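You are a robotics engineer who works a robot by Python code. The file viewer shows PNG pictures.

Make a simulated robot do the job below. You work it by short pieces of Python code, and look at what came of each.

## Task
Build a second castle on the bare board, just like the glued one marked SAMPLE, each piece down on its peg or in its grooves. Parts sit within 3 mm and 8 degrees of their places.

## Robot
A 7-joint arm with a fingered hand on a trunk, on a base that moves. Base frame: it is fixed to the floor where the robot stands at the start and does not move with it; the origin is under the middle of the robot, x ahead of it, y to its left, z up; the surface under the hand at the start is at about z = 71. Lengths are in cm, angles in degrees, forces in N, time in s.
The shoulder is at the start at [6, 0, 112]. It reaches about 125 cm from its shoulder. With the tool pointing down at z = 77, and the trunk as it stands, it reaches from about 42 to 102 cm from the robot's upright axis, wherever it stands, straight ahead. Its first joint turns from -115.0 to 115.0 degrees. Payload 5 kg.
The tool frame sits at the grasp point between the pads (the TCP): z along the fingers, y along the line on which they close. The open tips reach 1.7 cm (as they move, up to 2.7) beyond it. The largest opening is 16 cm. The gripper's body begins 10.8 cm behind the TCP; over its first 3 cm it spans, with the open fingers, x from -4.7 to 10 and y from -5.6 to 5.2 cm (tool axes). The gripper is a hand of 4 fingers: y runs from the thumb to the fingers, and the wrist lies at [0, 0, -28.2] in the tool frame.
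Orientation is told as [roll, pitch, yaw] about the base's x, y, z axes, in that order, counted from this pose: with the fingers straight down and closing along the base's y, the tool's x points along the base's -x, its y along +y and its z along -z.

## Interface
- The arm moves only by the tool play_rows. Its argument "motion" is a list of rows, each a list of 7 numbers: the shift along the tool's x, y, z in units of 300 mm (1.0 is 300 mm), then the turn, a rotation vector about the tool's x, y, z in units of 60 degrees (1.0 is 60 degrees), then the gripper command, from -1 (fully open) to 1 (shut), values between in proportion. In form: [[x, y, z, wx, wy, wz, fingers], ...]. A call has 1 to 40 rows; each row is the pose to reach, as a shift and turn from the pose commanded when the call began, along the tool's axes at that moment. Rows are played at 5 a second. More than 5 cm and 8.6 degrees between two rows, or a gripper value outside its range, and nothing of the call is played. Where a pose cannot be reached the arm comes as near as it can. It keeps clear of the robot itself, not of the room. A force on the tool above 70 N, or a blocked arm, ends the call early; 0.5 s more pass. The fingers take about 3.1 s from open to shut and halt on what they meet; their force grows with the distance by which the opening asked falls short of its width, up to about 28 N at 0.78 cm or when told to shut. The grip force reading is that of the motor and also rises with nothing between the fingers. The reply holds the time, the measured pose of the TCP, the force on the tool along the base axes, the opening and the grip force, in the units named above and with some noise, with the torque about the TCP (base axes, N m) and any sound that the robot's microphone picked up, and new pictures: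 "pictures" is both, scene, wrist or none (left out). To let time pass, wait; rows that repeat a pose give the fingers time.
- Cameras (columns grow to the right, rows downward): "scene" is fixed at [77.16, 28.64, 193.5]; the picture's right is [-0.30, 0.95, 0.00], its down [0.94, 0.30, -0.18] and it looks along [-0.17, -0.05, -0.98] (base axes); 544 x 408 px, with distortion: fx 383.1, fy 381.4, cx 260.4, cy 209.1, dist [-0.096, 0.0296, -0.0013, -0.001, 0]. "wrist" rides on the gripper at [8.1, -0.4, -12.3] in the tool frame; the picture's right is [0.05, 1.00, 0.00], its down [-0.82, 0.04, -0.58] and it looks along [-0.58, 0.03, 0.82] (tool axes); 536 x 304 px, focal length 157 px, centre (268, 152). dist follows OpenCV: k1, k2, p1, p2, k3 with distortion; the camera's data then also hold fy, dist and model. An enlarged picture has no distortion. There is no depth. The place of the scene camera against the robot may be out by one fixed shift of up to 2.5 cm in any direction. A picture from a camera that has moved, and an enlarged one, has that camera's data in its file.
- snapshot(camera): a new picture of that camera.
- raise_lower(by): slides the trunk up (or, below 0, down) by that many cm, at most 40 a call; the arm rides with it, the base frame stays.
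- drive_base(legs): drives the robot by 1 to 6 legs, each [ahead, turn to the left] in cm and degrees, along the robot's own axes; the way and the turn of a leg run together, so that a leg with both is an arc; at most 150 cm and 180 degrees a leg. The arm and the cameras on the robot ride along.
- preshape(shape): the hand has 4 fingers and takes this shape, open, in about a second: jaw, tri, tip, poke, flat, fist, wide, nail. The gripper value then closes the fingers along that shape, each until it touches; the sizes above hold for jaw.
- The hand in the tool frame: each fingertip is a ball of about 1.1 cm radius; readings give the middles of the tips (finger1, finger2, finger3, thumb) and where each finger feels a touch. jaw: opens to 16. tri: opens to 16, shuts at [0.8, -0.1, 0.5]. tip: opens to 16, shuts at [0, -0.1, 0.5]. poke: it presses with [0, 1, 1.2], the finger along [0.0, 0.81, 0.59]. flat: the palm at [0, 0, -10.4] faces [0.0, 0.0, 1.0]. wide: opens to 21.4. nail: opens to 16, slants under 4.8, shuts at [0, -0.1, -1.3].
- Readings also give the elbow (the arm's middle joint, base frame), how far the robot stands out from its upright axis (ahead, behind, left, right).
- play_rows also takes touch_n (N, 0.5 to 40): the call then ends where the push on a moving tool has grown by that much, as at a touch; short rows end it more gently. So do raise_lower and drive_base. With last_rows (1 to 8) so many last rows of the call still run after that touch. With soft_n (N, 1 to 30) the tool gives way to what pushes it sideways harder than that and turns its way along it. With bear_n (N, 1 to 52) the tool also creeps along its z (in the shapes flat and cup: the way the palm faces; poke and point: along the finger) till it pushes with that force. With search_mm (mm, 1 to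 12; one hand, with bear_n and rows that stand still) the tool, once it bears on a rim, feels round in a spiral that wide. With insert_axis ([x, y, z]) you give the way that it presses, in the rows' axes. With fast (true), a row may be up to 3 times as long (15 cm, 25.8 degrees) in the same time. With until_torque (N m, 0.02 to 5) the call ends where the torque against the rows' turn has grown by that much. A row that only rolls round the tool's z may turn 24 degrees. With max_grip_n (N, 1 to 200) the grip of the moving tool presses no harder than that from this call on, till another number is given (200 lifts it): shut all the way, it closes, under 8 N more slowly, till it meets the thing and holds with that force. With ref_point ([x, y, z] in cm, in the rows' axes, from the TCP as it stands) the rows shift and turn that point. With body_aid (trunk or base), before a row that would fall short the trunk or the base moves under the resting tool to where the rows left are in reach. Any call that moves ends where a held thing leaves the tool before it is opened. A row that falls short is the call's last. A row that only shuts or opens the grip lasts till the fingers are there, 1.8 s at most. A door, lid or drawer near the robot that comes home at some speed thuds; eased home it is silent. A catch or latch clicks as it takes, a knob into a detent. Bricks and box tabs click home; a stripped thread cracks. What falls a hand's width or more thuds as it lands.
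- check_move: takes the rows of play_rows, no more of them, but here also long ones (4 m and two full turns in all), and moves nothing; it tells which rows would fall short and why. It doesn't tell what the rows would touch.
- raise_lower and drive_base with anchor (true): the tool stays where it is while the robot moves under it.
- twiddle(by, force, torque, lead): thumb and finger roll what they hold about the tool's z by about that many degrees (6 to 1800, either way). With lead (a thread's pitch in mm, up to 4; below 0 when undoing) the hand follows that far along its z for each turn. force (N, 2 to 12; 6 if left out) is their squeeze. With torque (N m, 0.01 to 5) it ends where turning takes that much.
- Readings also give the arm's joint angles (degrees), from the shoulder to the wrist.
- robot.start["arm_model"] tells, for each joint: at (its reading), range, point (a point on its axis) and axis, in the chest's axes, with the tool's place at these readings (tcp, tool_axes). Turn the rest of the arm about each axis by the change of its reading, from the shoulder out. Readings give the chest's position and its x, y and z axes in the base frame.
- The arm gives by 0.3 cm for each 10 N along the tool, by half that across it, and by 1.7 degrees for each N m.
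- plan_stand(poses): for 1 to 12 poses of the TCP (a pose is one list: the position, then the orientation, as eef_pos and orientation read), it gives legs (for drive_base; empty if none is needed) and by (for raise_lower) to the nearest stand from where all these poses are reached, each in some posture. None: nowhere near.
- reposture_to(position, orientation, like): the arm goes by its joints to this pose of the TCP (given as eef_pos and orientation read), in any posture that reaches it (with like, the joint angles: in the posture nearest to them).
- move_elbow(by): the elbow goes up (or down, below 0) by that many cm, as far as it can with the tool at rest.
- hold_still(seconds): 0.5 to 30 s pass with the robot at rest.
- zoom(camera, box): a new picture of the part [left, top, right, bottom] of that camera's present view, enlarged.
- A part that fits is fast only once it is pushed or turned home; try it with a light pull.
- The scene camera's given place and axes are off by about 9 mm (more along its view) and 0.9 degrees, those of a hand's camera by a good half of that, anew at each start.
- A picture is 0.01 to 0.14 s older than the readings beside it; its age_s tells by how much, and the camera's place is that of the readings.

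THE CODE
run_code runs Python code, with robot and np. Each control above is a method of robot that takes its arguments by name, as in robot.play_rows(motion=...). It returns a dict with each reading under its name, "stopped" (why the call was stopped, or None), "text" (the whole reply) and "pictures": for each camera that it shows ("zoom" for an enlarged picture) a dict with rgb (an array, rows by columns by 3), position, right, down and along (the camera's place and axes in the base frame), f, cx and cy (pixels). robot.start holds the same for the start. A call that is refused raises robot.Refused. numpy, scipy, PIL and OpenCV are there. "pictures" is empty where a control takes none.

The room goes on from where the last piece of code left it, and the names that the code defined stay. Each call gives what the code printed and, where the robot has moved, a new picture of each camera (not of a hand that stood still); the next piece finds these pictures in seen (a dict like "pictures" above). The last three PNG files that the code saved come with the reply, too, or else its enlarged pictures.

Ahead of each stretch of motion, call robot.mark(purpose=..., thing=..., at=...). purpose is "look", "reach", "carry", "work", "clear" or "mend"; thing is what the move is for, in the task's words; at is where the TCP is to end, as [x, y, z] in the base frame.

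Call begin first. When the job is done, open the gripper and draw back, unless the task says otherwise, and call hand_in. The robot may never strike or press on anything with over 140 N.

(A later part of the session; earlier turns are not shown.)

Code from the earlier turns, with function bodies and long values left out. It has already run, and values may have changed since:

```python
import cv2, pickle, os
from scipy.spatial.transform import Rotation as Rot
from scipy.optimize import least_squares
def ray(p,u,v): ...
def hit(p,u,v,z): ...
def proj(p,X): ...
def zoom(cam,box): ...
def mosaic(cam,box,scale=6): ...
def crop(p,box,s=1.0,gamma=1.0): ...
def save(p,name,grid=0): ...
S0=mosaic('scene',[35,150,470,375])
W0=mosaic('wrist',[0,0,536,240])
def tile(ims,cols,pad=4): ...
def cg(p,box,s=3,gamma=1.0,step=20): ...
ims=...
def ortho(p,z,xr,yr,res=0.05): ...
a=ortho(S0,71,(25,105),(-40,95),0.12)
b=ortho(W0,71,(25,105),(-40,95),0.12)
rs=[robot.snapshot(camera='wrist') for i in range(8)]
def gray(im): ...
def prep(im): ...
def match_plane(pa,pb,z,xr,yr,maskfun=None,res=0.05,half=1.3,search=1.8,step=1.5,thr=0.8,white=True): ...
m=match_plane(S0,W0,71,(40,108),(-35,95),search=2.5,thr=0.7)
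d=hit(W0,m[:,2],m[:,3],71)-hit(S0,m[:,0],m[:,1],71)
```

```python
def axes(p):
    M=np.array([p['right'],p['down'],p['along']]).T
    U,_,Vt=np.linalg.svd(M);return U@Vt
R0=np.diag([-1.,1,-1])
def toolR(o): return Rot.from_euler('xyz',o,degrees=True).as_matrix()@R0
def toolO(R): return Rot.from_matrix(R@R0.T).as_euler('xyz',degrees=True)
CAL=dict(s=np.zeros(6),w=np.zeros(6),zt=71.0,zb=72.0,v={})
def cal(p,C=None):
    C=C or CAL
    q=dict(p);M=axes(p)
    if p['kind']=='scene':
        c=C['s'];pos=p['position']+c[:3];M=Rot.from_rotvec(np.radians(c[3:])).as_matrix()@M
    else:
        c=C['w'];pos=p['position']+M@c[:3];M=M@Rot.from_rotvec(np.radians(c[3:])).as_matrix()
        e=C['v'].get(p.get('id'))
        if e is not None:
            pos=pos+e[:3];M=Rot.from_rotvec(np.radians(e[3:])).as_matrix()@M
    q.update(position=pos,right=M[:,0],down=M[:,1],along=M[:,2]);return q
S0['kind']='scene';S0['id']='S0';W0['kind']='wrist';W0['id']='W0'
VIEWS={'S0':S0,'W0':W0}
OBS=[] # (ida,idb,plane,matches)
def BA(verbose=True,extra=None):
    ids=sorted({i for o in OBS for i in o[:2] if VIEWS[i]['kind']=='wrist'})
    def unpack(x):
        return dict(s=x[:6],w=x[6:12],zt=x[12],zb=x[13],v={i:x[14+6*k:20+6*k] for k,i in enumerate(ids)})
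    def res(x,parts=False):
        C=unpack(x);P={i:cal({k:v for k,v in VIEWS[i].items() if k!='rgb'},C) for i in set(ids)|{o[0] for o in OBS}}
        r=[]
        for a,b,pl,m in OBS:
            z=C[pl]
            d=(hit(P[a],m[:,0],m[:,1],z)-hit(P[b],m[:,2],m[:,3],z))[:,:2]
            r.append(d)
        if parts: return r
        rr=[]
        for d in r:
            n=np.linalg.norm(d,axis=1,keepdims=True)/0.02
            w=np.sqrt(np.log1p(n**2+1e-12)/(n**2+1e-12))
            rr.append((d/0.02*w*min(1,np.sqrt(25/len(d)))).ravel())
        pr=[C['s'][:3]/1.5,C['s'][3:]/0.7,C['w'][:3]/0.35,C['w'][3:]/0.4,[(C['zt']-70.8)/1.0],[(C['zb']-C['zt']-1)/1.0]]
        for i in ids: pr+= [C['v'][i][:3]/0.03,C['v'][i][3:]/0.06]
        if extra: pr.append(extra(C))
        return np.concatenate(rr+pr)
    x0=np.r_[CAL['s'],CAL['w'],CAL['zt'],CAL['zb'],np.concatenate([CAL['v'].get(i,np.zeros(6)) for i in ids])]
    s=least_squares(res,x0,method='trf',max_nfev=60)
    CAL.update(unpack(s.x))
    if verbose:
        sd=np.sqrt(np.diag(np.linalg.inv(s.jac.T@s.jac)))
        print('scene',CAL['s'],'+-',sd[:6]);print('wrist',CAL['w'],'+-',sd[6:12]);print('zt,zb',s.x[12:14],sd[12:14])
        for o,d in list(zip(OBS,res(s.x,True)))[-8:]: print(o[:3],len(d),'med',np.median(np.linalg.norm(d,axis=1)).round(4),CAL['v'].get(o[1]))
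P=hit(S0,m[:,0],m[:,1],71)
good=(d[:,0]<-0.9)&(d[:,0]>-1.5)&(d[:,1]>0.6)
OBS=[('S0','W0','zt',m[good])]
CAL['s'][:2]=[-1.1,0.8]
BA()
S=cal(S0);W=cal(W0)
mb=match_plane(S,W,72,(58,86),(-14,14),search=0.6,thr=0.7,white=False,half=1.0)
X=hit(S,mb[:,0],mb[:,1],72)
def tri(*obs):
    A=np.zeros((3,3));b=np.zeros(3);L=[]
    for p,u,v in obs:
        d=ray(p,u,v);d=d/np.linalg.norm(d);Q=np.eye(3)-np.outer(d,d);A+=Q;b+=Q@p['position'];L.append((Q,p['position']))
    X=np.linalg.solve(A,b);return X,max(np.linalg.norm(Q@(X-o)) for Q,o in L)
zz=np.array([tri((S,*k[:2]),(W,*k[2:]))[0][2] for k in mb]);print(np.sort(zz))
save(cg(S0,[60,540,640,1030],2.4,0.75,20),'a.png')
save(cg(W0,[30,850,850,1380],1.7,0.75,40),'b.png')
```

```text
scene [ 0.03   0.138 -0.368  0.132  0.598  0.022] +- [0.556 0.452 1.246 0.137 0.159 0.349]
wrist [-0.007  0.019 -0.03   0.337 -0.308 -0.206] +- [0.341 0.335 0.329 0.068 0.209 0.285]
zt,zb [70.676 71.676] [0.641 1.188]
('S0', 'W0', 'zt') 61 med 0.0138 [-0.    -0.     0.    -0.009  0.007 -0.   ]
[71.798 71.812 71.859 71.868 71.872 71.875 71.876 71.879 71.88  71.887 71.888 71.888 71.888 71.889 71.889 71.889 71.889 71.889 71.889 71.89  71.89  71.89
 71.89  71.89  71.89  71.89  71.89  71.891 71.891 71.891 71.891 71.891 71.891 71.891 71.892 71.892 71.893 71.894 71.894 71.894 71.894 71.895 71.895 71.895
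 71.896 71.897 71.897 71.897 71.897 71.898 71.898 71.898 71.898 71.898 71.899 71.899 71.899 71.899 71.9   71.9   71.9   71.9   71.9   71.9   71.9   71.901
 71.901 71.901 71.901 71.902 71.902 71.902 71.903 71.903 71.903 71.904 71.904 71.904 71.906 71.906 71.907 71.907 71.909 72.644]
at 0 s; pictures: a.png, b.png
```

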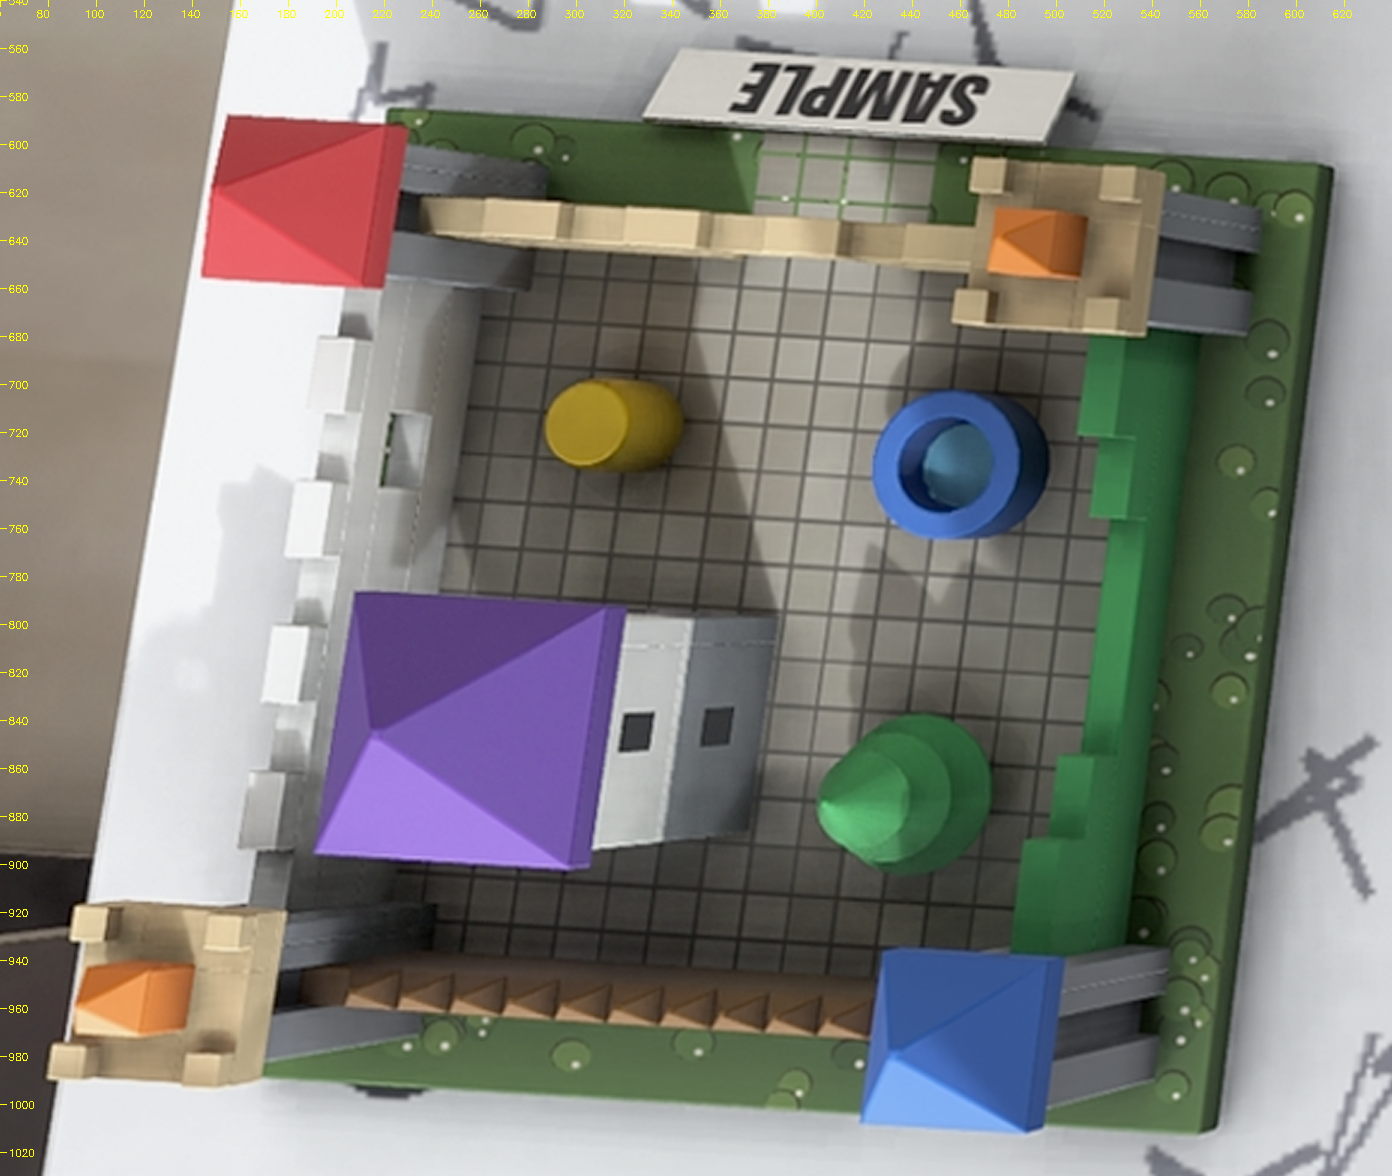

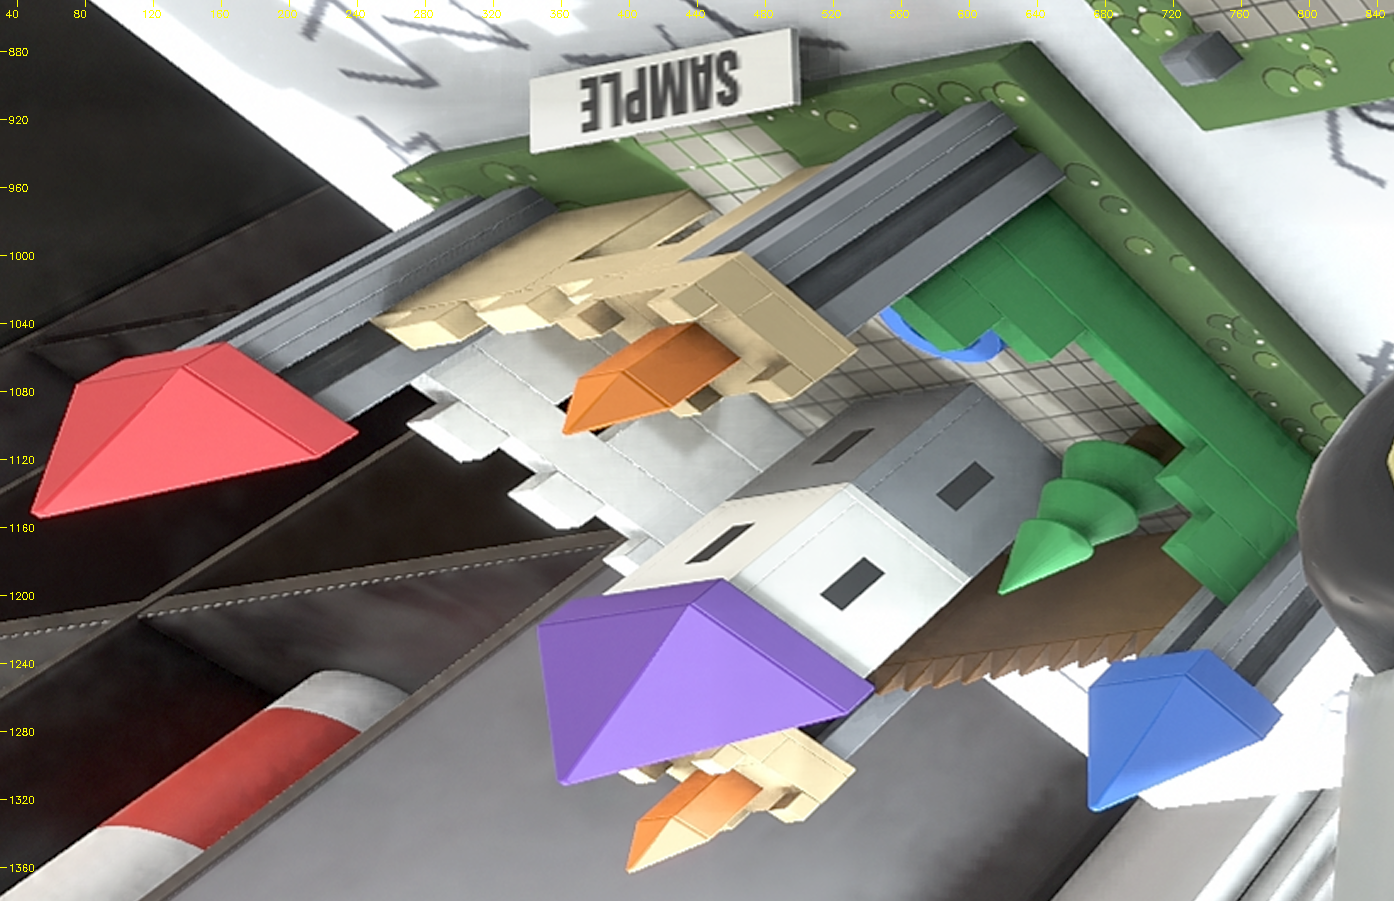

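```python
ok=np.abs(zz-71.895)<0.03
OBS.append(('S0','W0','zb',mb[ok]))
BA();S=cal(S0);W=cal(W0)
pts={'red apex':(213,190,35,516),'red top c':(387,124,184,366),'red bot c':(407,127,228,343),'red top c2':(363,287,317,456),'red bot c2':(383,288,357,433),
'pur apex':(376,736,565,785),'pur top':(606,605,693,603),'pur bot':(626,606,722,579),'pur top2':(571,869,841,713),'pur bot2':(590,869,874,689),
'blue apex':(893,1057,1093,810),'blue top':(1048,957,1183,672),'blue bot':(1064,958,1207,650),'or apex f':(1001,242,566,433),'or apex b':(80,1003,628,871),
'or base':(1087,211,699,324),'or sh':(1053,210,625,370),
'tree':(822,807,1001,593),'keep mid':(697,615,848,483),'keep base':(779,617,974,383),'keep mid2':(666,840,967,580),'plat bot':(1165,173,746,251),'plat bot2':(1146,335,857,352),'merlon':(1135,167,686,284),'tower base':(1262,200,993,102),'tower base2':(1249,333,1064,179),
'board c':(1318,163,1002,57),'board c-':(388,108,393,175)}
for k,(a,b,c,d_) in pts.items():
    X,e=tri((S,60+a/2.4,540+b/2.4),(W,30+c/1.7,850+d_/1.7));print(k,X,'h',round(X[2]-CAL['zb'],2),'e',round(e,2))
save(cg(S0,[660,275,1120,715],2.6,0.8,20),'a.png')
save(cg(W0,[310,320,1130,940],1.6,0.8,40),'b.png')
```

```text
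scene [ 0.238  0.148 -0.509  0.132  0.721  0.021] +- [0.536 0.452 1.244 0.137 0.137 0.349]
wrist [-0.007  0.011 -0.039  0.358 -0.307 -0.203] +- [0.341 0.335 0.329 0.067 0.209 0.285]
zt,zb [70.725 71.94 ] [0.641 0.626]
('S0', 'W0', 'zt') 61 med 0.0142 [-0.    -0.     0.    -0.009  0.008 -0.   ]
('S0', 'W0', 'zb') 80 med 0.0086 [-0.    -0.     0.    -0.009  0.008 -0.   ]
red apex [ 88.199 -29.813  83.256] h 11.32 e 0.0
red top c [ 86.118 -28.583  80.011] h 8.07 e 0.02
red bot c [ 86.128 -28.586  79.134] h 7.19 e 0.04
red top c2 [ 89.417 -27.704  80.05 ] h 8.11 e 0.01
red bot c2 [ 89.422 -27.703  79.189] h 7.25 e 0.02
pur apex [ 97.077 -21.584  84.689] h 12.75 e 0.02
pur top [ 93.868 -19.79   81.02 ] h 9.08 e 0.05
pur bot [ 93.861 -19.757  80.204] h 8.26 e 0.03
pur top2 [ 98.907 -18.455  81.117] h 9.18 e 0.08
pur bot2 [ 98.995 -18.427  80.211] h 8.27 e 0.03
blue apex [99.972 -9.956 83.243] h 11.3 e 0.01
blue top [97.815 -8.796 80.015] h 8.07 e 0.0
blue bot [97.886 -8.747 79.176] h 7.24 e 0.01
or apex f [ 84.192 -13.963  83.392] h 11.45 e 0.05
or apex b [103.908 -25.715  83.46 ] h 11.52 e 0.01
or base [ 83.343 -13.534  80.41 ] h 8.47 e 0.11
or sh [ 83.412 -13.655  82.001] h 10.06 e 0.05
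tree [ 96.714 -15.073  78.265] h 6.32 e 0.01
keep mid [ 94.115 -19.874  76.405] h 4.46 e 0.01
keep base [ 94.228 -19.946  72.008] h 0.07 e 0.01
keep mid2 [ 98.653 -18.712  76.432] h 4.49 e 0.05
plat bot [ 82.09  -12.795  79.09 ] h 7.15 e 0.03
plat bot2 [ 85.394 -11.865  79.235] h 7.3 e 0.02
merlon [ 82.104 -12.997  80.344] h 8.4 e 0.02
tower base [ 82.353 -12.963  72.086] h 0.15 e 0.13
tower base2 [ 85.138 -12.196  72.168] h 0.23 e 0.01
board c [ 81.114 -12.276  71.657] h -0.28 e 0.03
board c- [ 86.394 -32.846  71.871] h -0.07 e 0.01
at 0 s; pictures: a.png, b.png
```

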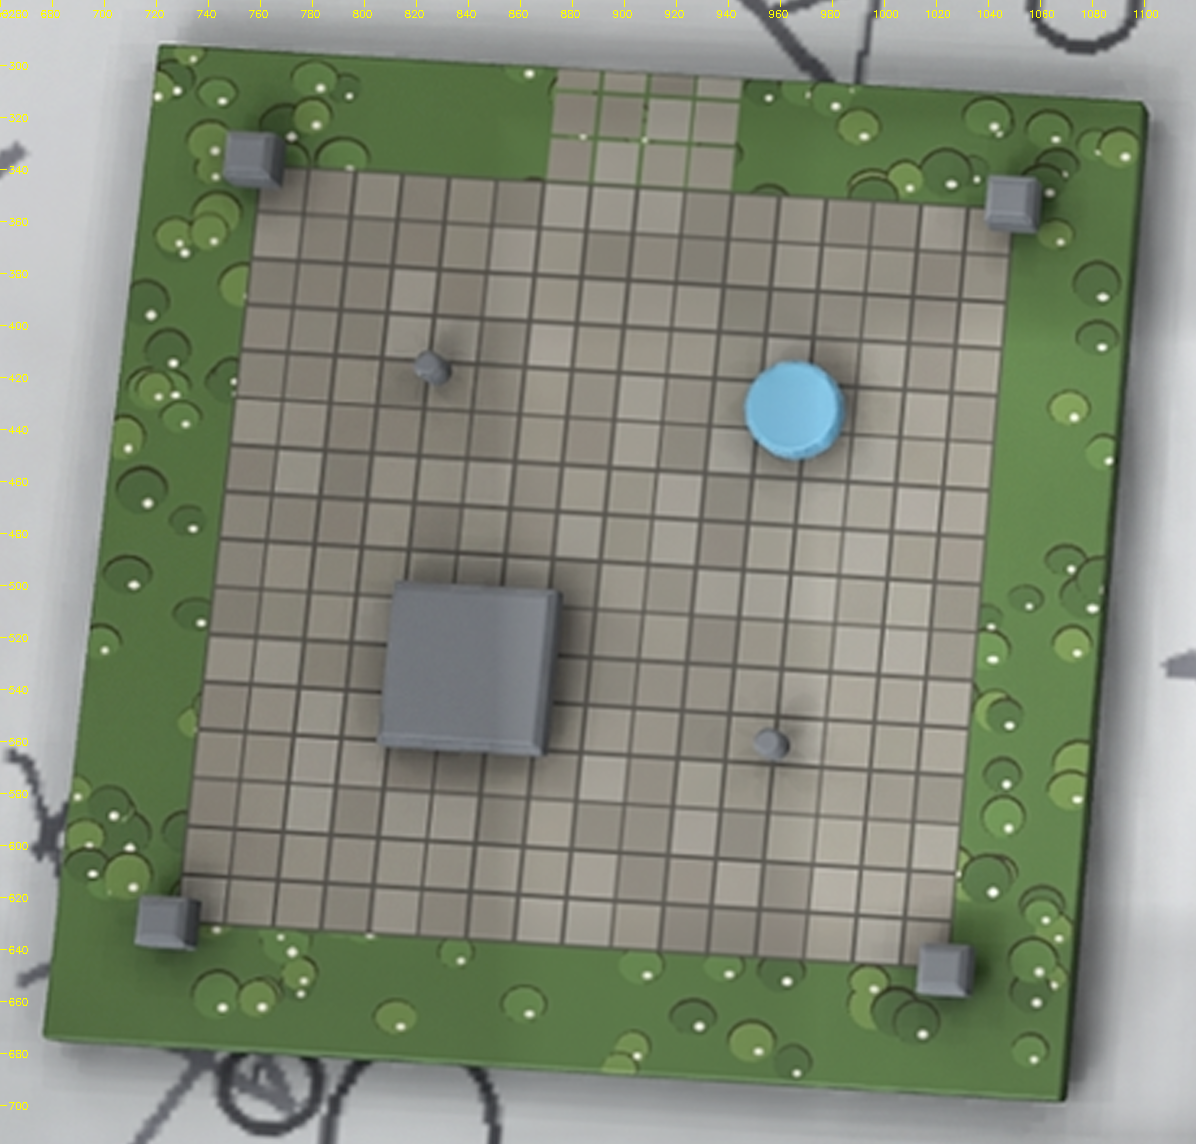

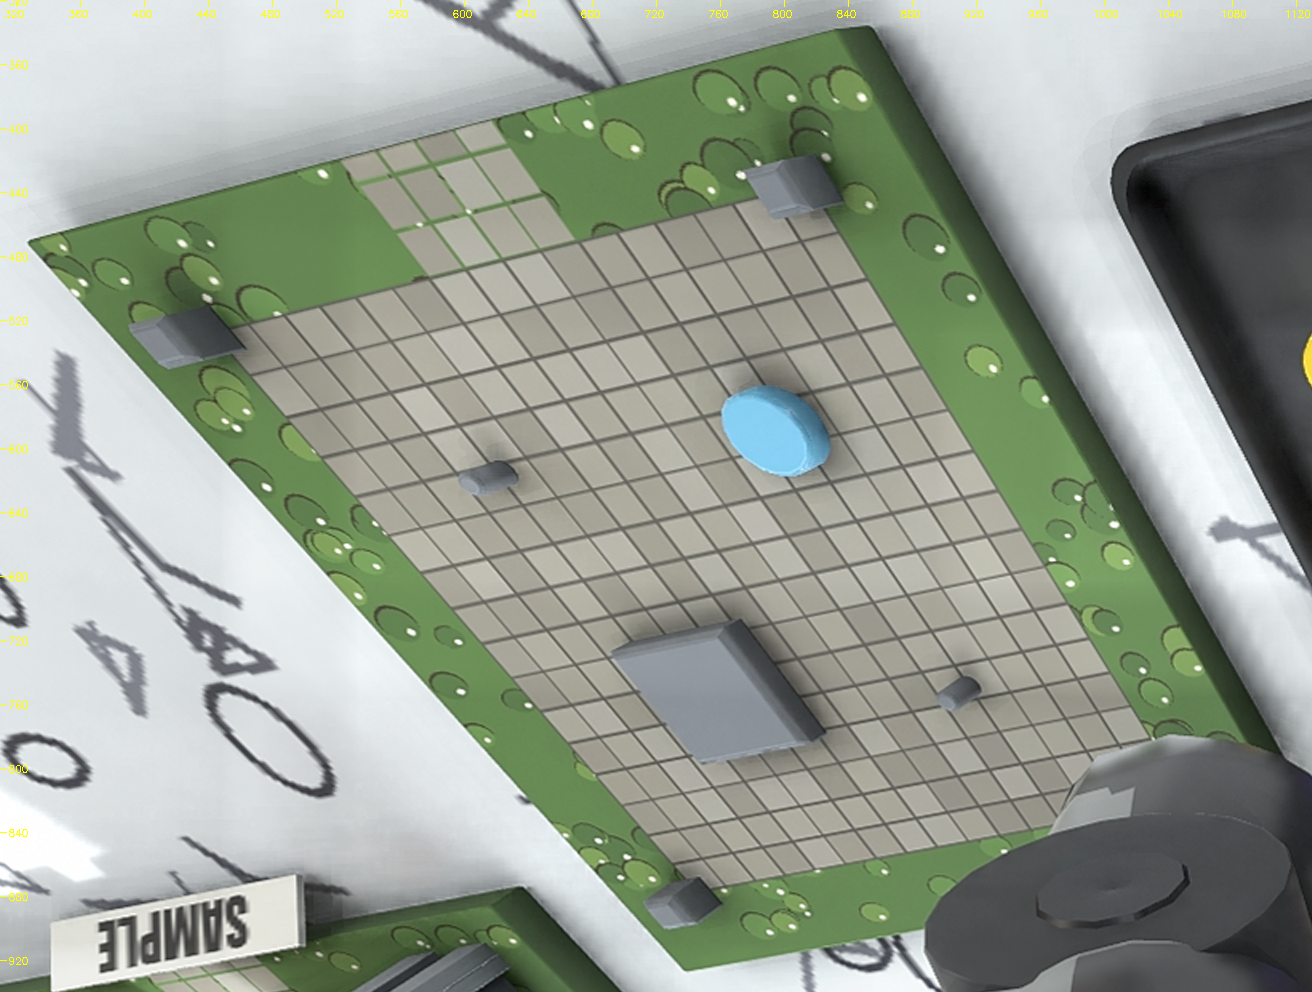

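```python
sb=lambda a,b:(660+a/2.6,275+b/2.6)
wb=lambda a,b:(310+a/1.6,320+b/1.6)
cor=np.array([hit(S,*sb(*c),CAL['zb']) for c in[(159,45),(1141,102),(1063,1100),(44,1036)]])
print(cor,np.linalg.norm(cor-np.roll(cor,1,0),axis=1))
BC=cor.mean(0);e=(cor[2]+cor[3]-cor[0]-cor[1]);e2=(cor[1]+cor[2]-cor[0]-cor[3])
BY=(np.degrees(np.arctan2(e[1],e[0]))+np.degrees(np.arctan2(e2[1],e2[0]))-90)/2;print(BC,BY)
def Rz(a): return Rot.from_euler('z',a,degrees=True).as_matrix()
def toB(X): return (np.asarray(X)-BC)@Rz(BY)
def frB(b): return BC+Rz(BY)@np.asarray(b,float)
for k,(a,b,c,d_) in dict(p1=(249,157,156,342),p2=(1011,200,775,192),p4=(162,922,671,910),barrel=(428,367,473,483),well=(793,409,768,430),tree=(768,743,951,698),keep=(466,665,710,697),keepc=(549,595,724,628)).items():
    X,e=tri((S,*sb(a,b)),(W,*wb(c,d_)));print(k,toB(X),round(e,2))
print('p3',toB(hit(S,*sb(943,970),CAL['zb']+1.0)))
print('keep base',[toB(hit(S,*sb(*c),CAL['zb'])) for c in[(562,591),(542,756)]],[toB(hit(S,*sb(*c),CAL['zb']+0.4)) for c in[(394,581),(377,745)]])
print('peg base',[toB(hit(S,*sb(*c),CAL['zb'])) for c in[(285,136),(280,188)]])
print('well peg',[toB(hit(S,*sb(*c),CAL['zb']+0.3)) for c in[(744,410),(845,410)]])
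print('barrel peg',[toB(hit(S,*sb(*c),CAL['zb']+0.5)) for c in[(431,351),(431,386)]])
save(cg(S0,[1190,430,1700,800],2.6,0.7,20),'a.png')
save(cg(S0,[1110,860,1700,1230],2.3,0.7,20),'b.png')
save(cg(W0,[1100,410,1900,1220],1.6,0.7,40),'c.png')
```

```text
[[ 62.672 -12.667  71.94 ]
 [ 57.372   7.944  71.94 ]
 [ 78.032  13.332  71.94 ]
 [ 83.278  -7.397  71.94 ]] [21.269 21.281 21.351 21.383]
[70.338  0.303 71.94 ] 14.39661558284422
p1 [-8.151 -8.112  1.241] 0.07
p2 [-8.127  8.182  1.212] 0.01
p4 [ 8.135 -8.225  0.945] 0.03
barrel [-3.873 -3.925  0.862] 0.03
well [-3.506  3.811  0.466] 0.04
tree [3.673 4.    0.75 ] 0.01
keep [ 2.399 -2.519  0.64 ] 0.01
keepc [ 0.788 -0.977  0.406] 0.01
p3 [8.196 8.119 1.   ]
keep base [array([ 0.655, -0.794,  0.   ]), array([ 4.171, -0.869,  0.   ])] [array([ 0.697, -4.275,  0.4  ]), array([ 4.176, -4.269,  0.4  ])]
peg base [array([-8.813, -7.724,  0.   ]), array([-7.67 , -7.708,  0.   ])]
well peg [array([-3.405,  2.756,  0.3  ]), array([-3.532,  4.904,  0.3  ])]
barrel peg [array([-4.248, -3.978,  0.5  ]), array([-3.496, -3.9  ,  0.5  ])]
at 0 s; pictures: a.png, b.png, c.png
```

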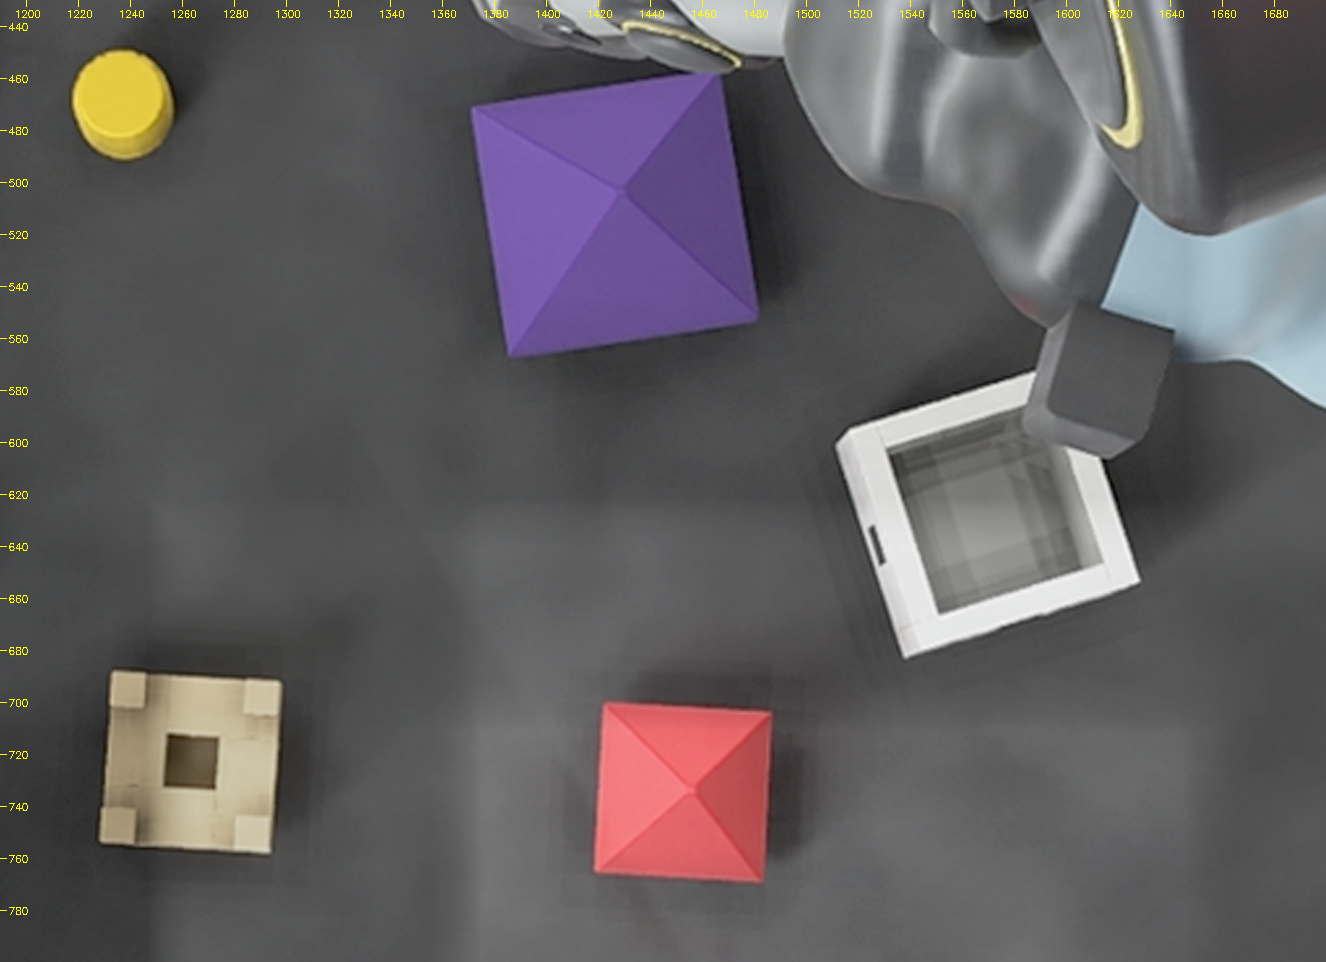

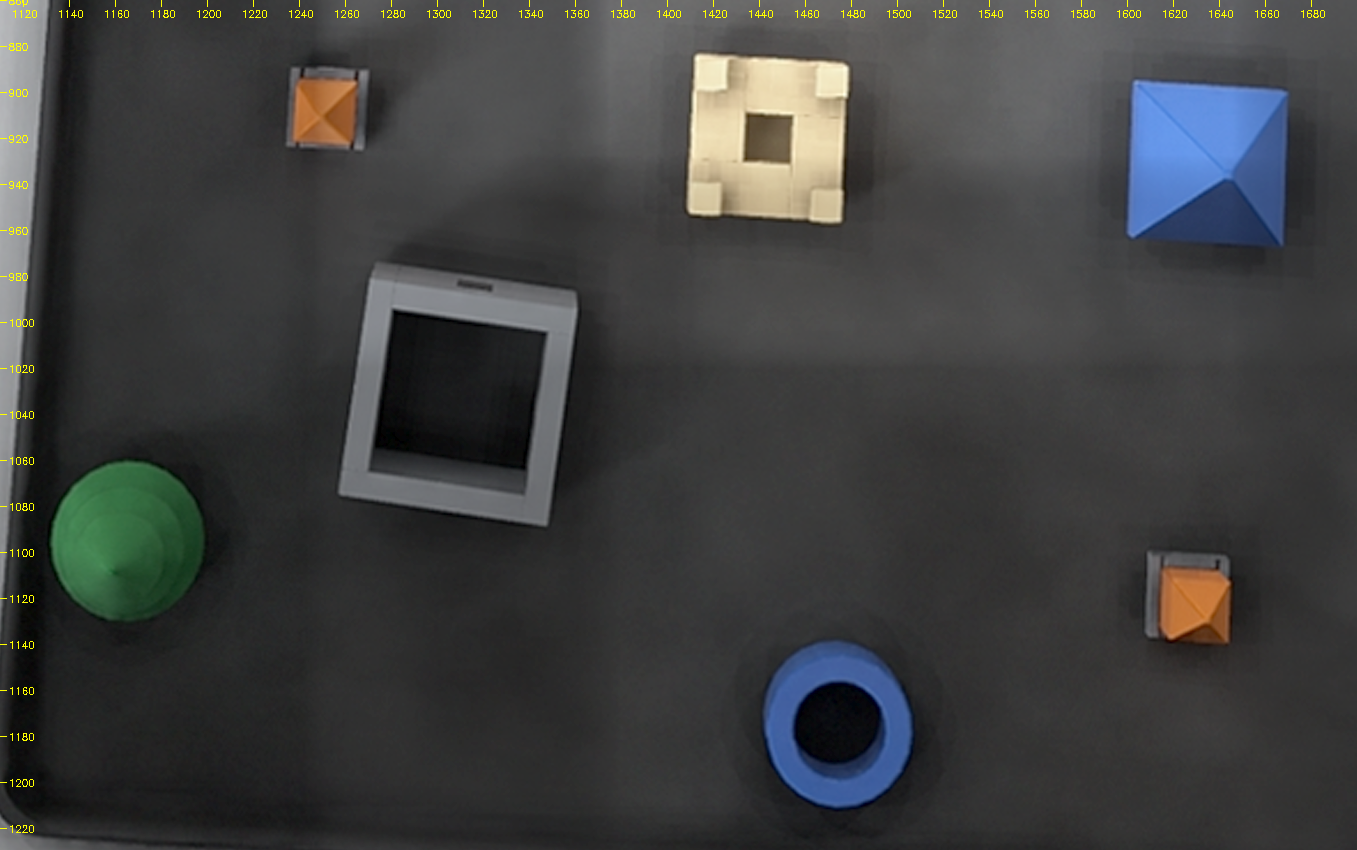

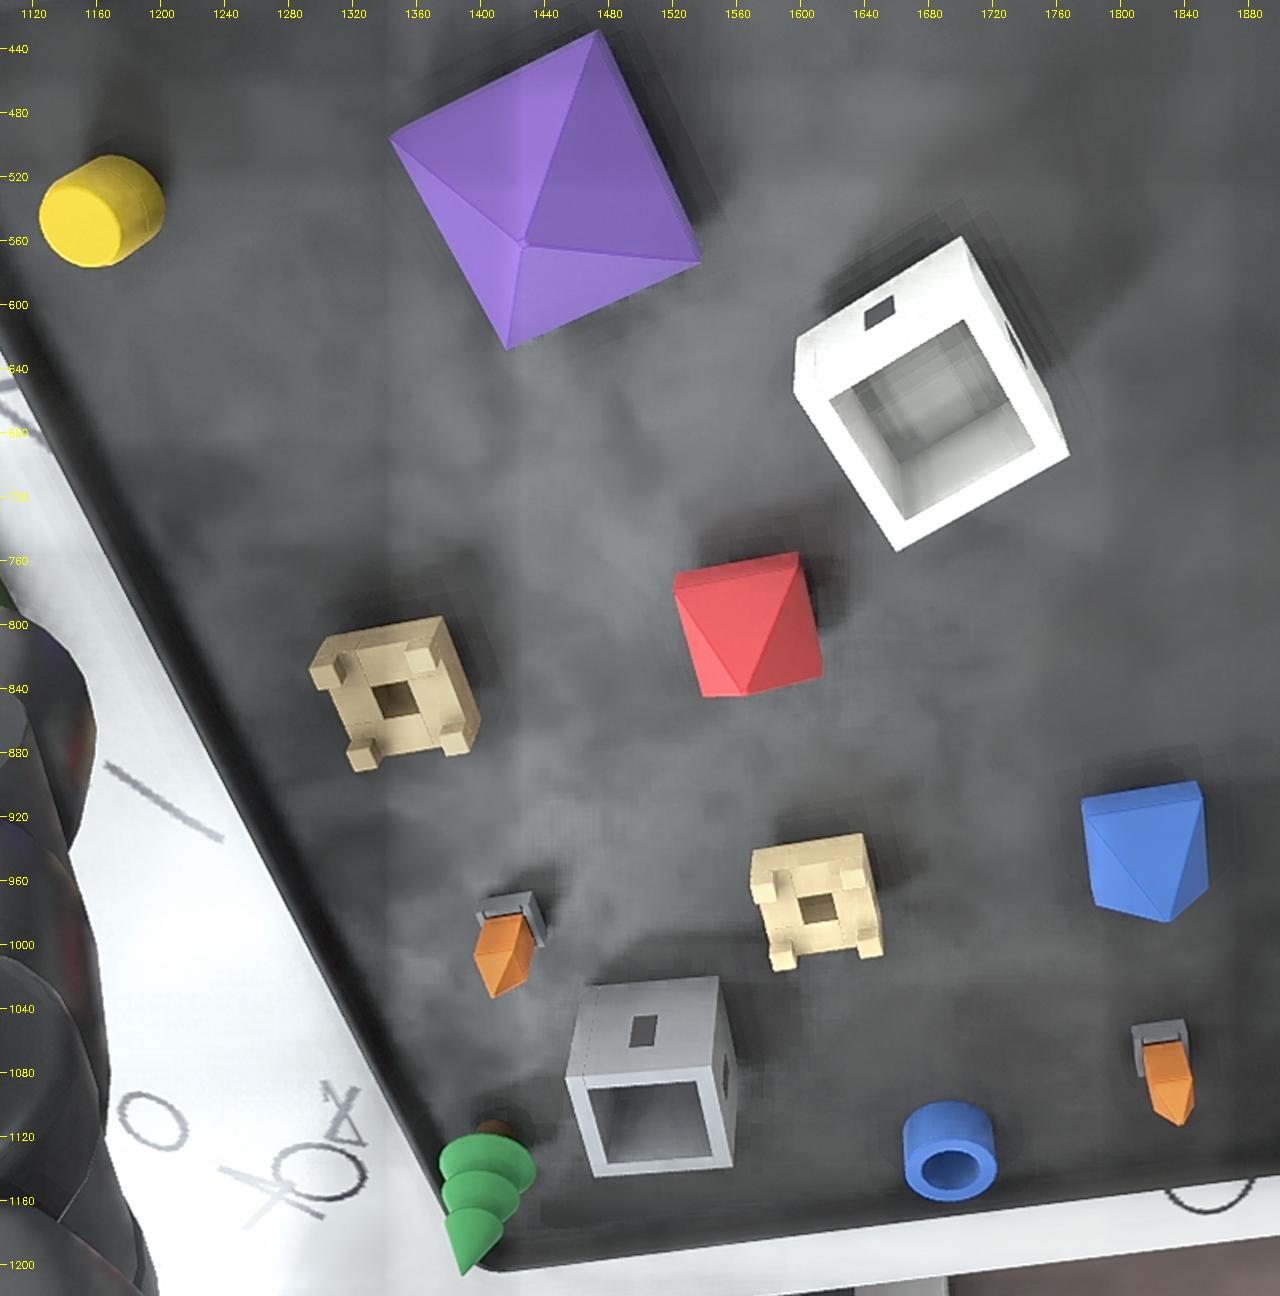

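```python
sa=lambda a,b:(1190+a/2.6,430+b/2.6)
s2=lambda a,b:(1110+a/2.3,860+b/2.3)
wc=lambda a,b:(1100+a/1.6,410+b/1.6)
L={'barrel top':(sa(121,94),wc(80,226)),'pur apex':(sa(621,190),wc(524,243)),'pur c1':(sa(472,107),wc(390,139)),'pur c2':(sa(719,72),wc(599,36)),'pur c3':(sa(758,318),wc(700,262)),'pur c4':(sa(509,355),wc(507,349)),
'wh t1':(sa(851,429),wc(794,390)),'wh b1':(sa(836,445),wc(797,338)),'wh t4':(sa(921,648),wc(897,550)),'wh t3':(sa(1139,580),wc(1069,455)),'wh i1':(sa(888,449),wc(830,401)),'wh i3':(sa(1102,562),wc(1035,447)),
'red apex':(sa(692,790),wc(745,693)),'red c1':(sa(604,702),wc(674,589)),'red c2':(sa(772,712),wc(800,567)),'red c3':(sa(763,881),wc(822,675)),
'pl1 m1':(sa(111,670),wc(309,668)),'pl1 m3':(sa(270,853),wc(471,752)),'pl1 h1':(sa(166,734),wc(371,686)),'pl1 h3':(sa(216,790),wc(421,714)),
'pl2 m1':(s2(694,58),wc(751,877)),'pl2 m3':(s2(841,223),wc(883,954)),'pl2 h1':(s2(745,112),wc(798,898)),'pl2 h3':(s2(791,164),wc(838,920)),
'blue apex':(s2(1229,176),wc(1168,921)),'blue c1':(s2(1134,82),wc(1082,814)),'blue c2':(s2(1287,93),wc(1202,796)),
'or1 apex':(s2(321,117),wc(492,997)),'or1 sh1':(s2(296,82),wc(474,957)),'or1 b2':(s2(357,79),wc(522,913)),'or2 apex':(s2(1208,622),wc(1180,1125)),'hold1':(s2(369,70),wc(531,892)),
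'gr t1':(s2(371,277),wc(566,1077)),'gr b1':(s2(377,263),wc(584,987)),'gr t3':(s2(547,526),wc(732,1166)),'gr t2':(s2(577,306),wc(712,1065)),'gr t4':(s2(339,494),wc(595,1176)),'gr i1':(s2(393,310),wc(585,1089)),'gr i2':(s2(547,333),wc(696,1080)),
'tree':(s2(115,572),wc(463,1275)),'well':(s2(838,730),wc(951,1168))}
T={}
for k,(a,b) in L.items():
    X,e=tri((S,*a),(W,*b));T[k]=X;print(k,X,'h',round(X[2]-CAL['zt'],2),round(e,2))
save(cg(S0,[1870,450,2400,800],2.5,0.7,20),'a.png')
save(cg(W0,[2000,40,3200,940],1.15,0.7,40),'b.png')
```

```text
barrel top [63.397 18.177 73.81 ] h 3.08 0.0
pur apex [62.485 28.807 76.546] h 5.82 0.02
pur c1 [61.309 25.272 73.005] h 2.28 0.02
pur c2 [58.976 30.04  72.828] h 2.1 0.03
pur c3 [63.705 32.333 72.876] h 2.15 0.01
pur c4 [66.048 27.593 72.863] h 2.14 0.01
wh t1 [65.634 34.716 75.851] h 5.13 0.01
wh b1 [65.669 34.717 72.022] h 1.3 0.0
wh t4 [69.448 37.377 75.958] h 5.23 0.01
wh t3 [66.79  41.192 75.998] h 5.27 0.0
wh i1 [65.805 35.55  75.968] h 5.24 0.01
wh i3 [66.664 40.381 75.93 ] h 5.2 0.01
red apex [73.581 33.787 76.161] h 5.44 0.01
red c1 [72.321 31.674 72.993] h 2.27 0.03
red c2 [71.454 35.045 73.059] h 2.33 0.03
red c3 [74.797 35.852 72.963] h 2.24 0.01
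pl1 m1 [74.839 21.772 73.83 ] h 3.11 0.03
pl1 m3 [77.356 26.016 73.836] h 3.11 0.0
pl1 h1 [75.714 23.216 73.195] h 2.47 0.01
pl1 h3 [76.485 24.562 73.318] h 2.59 0.01
pl2 m1 [81.753 34.034 73.366] h 2.64 0.03
pl2 m3 [84.206 38.272 73.821] h 3.1 0.0
pl2 h1 [82.55  35.509 73.29 ] h 2.57 0.02
pl2 h3 [83.332 36.824 73.319] h 2.59 0.01
blue apex [80.453 46.062 76.208] h 5.48 0.0
blue c1 [79.188 43.866 72.886] h 2.16 0.0
blue c2 [78.348 47.308 72.871] h 2.15 0.0
or1 apex [85.492 26.274 75.149] h 4.42 0.0
or1 sh1 [85.023 25.485 73.862] h 3.14 0.03
or1 b2 [84.634 26.739 72.091] h 1.37 0.0
or2 apex [89.857 48.457 75.14 ] h 4.41 0.02
hold1 [84.4   26.921 71.293] h 0.57 0.01
gr t1 [88.438 28.457 75.518] h 4.79 0.01
gr b1 [88.499 28.47  71.221] h 0.5 0.0
gr t3 [92.329 33.826 75.477] h 4.75 0.01
gr t2 [87.631 33.062 75.523] h 4.8 0.03
gr t4 [93.089 29.228 75.482] h 4.76 0.01
gr i1 [88.957 29.094 75.514] h 4.79 0.04
gr i2 [88.394 32.581 75.457] h 4.73 0.01
tree [95.832 25.044 77.575] h 6.85 0.03
well [94.851 41.559 72.945] h 2.22 0.01
at 0 s; pictures: a.png, b.png
```

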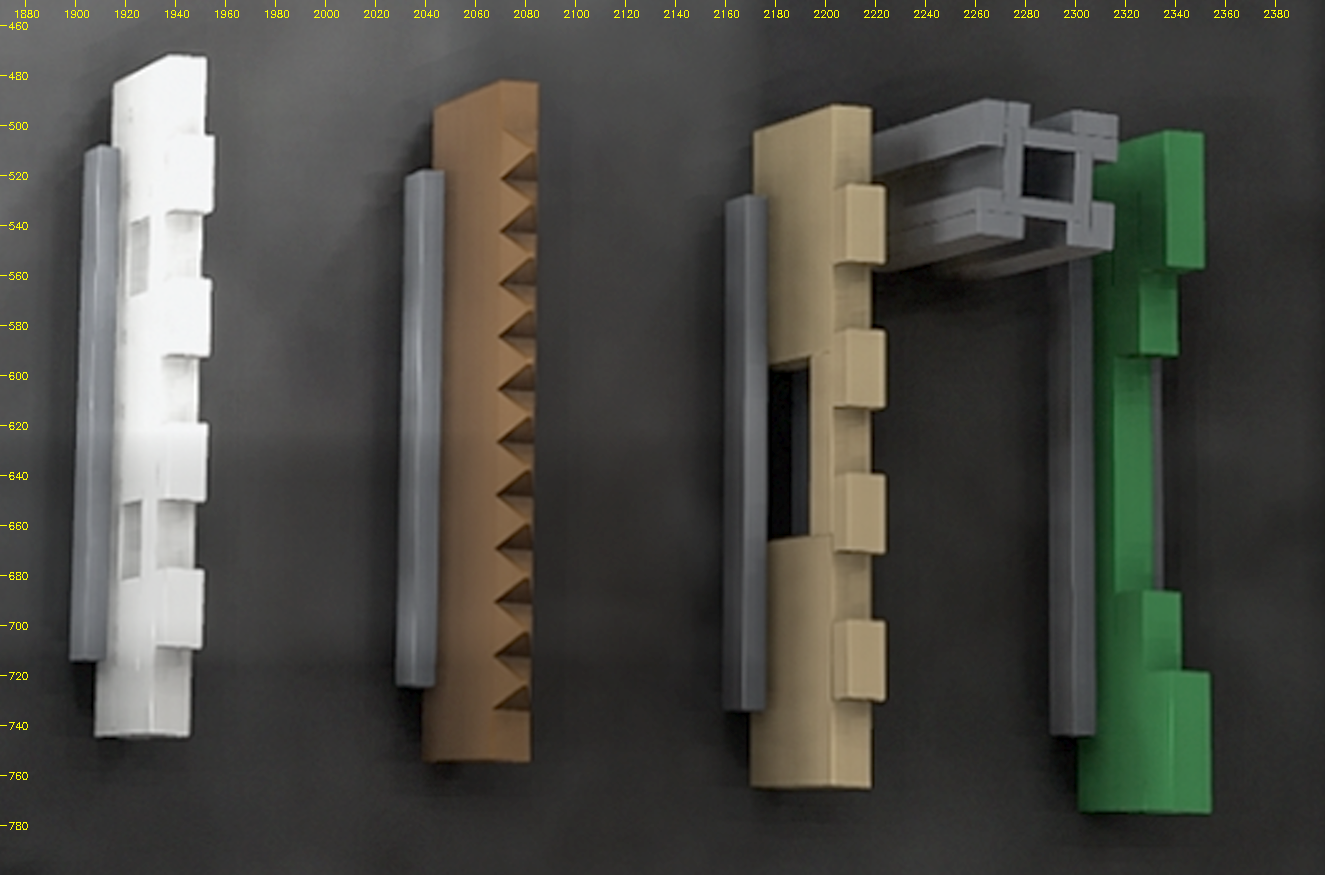

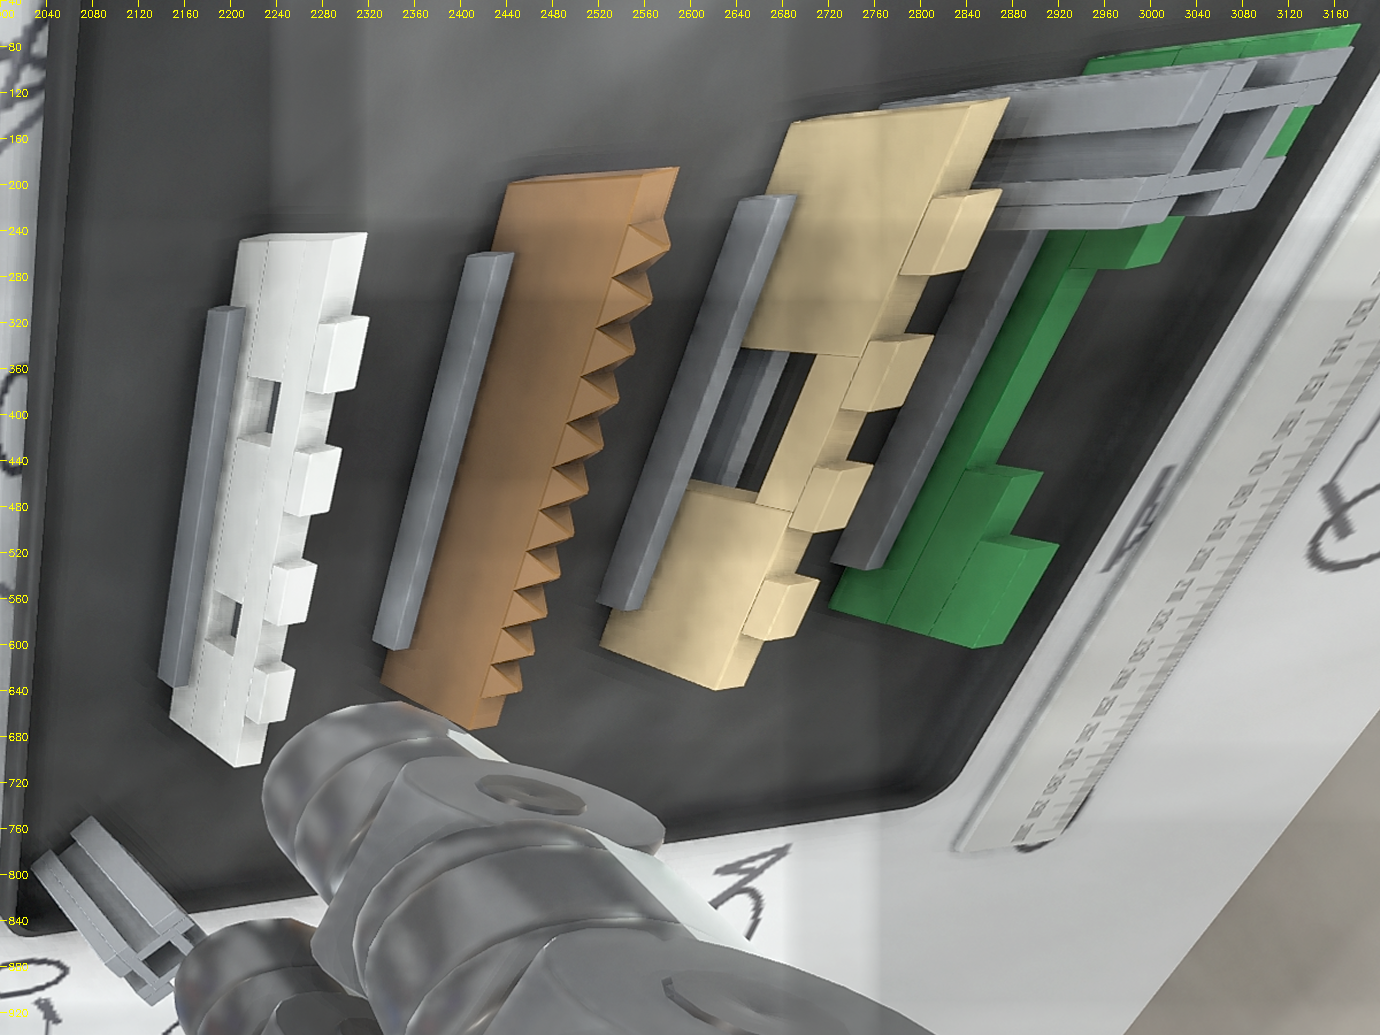

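```python
s3=lambda a,b:(1870+a/2.5,450+b/2.5)
w3=lambda a,b:(2000+a/1.15,40+b/1.15)
L={'wh n top+':(s3(207,57),w3(367,233)),'wh f top+':(s3(190,737),w3(260,763)),'wh f top-':(s3(152,735),w3(235,767)),'wh f bot':(s3(95,735),w3(170,718)),'wh n bot':(s3(113,83),w3(239,243)),'wh mer':(s3(214,137),w3(369,317)),
'br n top+':(s3(538,83),w3(679,167)),'br n top-':(s3(500,80),w3(640,174)),'br n bot':(s3(434,109),w3(508,183)),'br f top+':(s3(530,761),w3(496,725)),'br f bot':(s3(422,760),w3(380,684)),'br spike':(s3(537,151),w3(670,245)),
'tan n top+':(s3(871,107),w3(1009,97)),'tan n top-':(s3(832,105),w3(970,104)),'tan n bot':(s3(754,131),w3(790,123)),'tan f top+':(s3(871,788),w3(743,686)),'tan f top-':(s3(832,786),w3(715,690)),'tan f bot':(s3(751,786),w3(599,645)),'tan mer':(s3(885,186),w3(1002,189)),'gate top':(s3(810,357),w3(817,354)),
'gr n top+':(s3(1203,132),w3(1361,24)),'gr f top+':(s3(1211,813),w3(1002,644)),'gr f top-':(s3(1172,812),w3(974,648)),'gr f bot':(s3(1079,810),w3(828,606)),'gr step':(s3(1180,593),w3(1043,473)),'gr mid':(s3(1113,355),w3(1070,268)),
'rail':(s3(767,197),w3(797,195)),'t3 c':(s3(1118,116),w3(1353,47)),'t3 hole':(s3(1023,147),w3(1217,113)),'t3 hole2':(s3(1074,202),w3(1251,167))}
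for k,(a,b) in L.items():
    X,e=tri((S,*a),(W,*b));T[k]=X;print(k,X,'h',round(X[2]-CAL['zt'],2),round(e,2))
zt=CAL['zt']+0.3+7.25
def tw(box,cs):
    P=np.array([hit(S,box[0]+a/3.5,box[1]+b/3.5,zt) for a,b in cs]);c=P.mean(0)
    ang=np.degrees(np.angle(np.sum(((P[:,0]-c[0])+1j*(P[:,1]-c[1]))**4))/4)-45
    return c,(ang+45)%90-45,np.linalg.norm(P-np.roll(P,1,0),axis=1)
print(tw((2080,120),[(265,50),(437,116),(378,283),(205,216)]))
print(tw((2310,130),[(922-564,59),(1048-564,197),(917-564,308),(790-564,170)]))
print(tw((2190,465),[(256,545-459),(446,566-459),(438,757-459),(247,736-459)]))
print(tw((1800,785),[(895-564,541-459),(1017-564,702-459),(865-564,821-459),(744-564,656-459)]))
print(robot.start['arm_model']['range'])
```

```text
wh n top+ [52.265 55.086 75.939] h 5.21 0.03
wh f top+ [66.267 58.468 75.867] h 5.14 0.0
wh f top- [66.461 57.71  75.853] h 5.13 0.02
wh f bot [66.432 57.608 71.452] h 0.73 0.01
wh n bot [52.514 54.235 71.511] h 0.79 0.02
wh mer [54.02  55.51  76.696] h 5.97 0.0
br n top+ [50.614 62.02  75.939] h 5.21 0.0
br n top- [50.779 61.257 75.817] h 5.09 0.01
br n bot [50.803 61.287 71.253] h 0.53 0.01
br f top+ [64.58  65.384 75.916] h 5.19 0.01
br f bot [64.792 64.518 71.493] h 0.77 0.0
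br spike [52.191 62.146 76.714] h 5.99 0.02
tan n top+ [48.931 68.977 75.903] h 5.18 0.01
tan n top- [49.117 68.183 75.873] h 5.15 0.01
tan n bot [49.125 68.2   71.284] h 0.56 0.01
tan f top+ [62.94  72.348 75.913] h 5.19 0.01
tan f top- [63.13  71.576 75.89 ] h 5.16 0.01
tan f bot [63.113 71.57  71.286] h 0.56 0.0
tan mer [50.686 69.377 76.718] h 5.99 0.01
gate top [54.277 69.424 74.69 ] h 3.96 0.02
gr n top+ [47.292 75.883 75.953] h 5.23 0.02
gr f top+ [61.265 79.271 75.924] h 5.2 0.01
gr f top- [61.459 78.508 75.916] h 5.19 0.03
gr f bot [61.427 78.522 71.273] h 0.55 0.01
gr step [56.777 78.167 74.621] h 3.9 0.01
gr mid [51.98  76.143 73.391] h 2.67 0.01
rail [50.729 68.445 72.451] h 1.73 0.0
t3 c [48.113 73.139 78.35 ] h 7.62 0.0
t3 hole [49.305 71.449 78.184] h 7.46 0.01
t3 hole2 [50.216 72.572 78.615] h 7.89 0.01
(array([33.01 , 61.6  , 78.275]), np.float64(-4.614397915785688), array([2.882, 2.802, 2.887, 2.809]))
(array([29.845, 74.161, 78.275]), np.float64(-33.43633406061849), array([2.834, 2.817, 2.813, 2.819]))
(array([49.749, 72.04 , 78.275]), np.float64(11.062382427651869), array([2.898, 2.855, 2.895, 2.856]))
(array([72.382, 56.482, 78.275]), np.float64(-36.371830144307864), array([2.809, 2.842, 2.845, 2.87 ]))
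[[-112.0, 112.0], [-18.0, 155.0], [-147.0, 147.0], [2.0, 147.0], [-164.0, 164.0], [-115.0, 115.0], [-172.0, 172.0]]
at 0 s; pictures: none, as the robot has not moved
```

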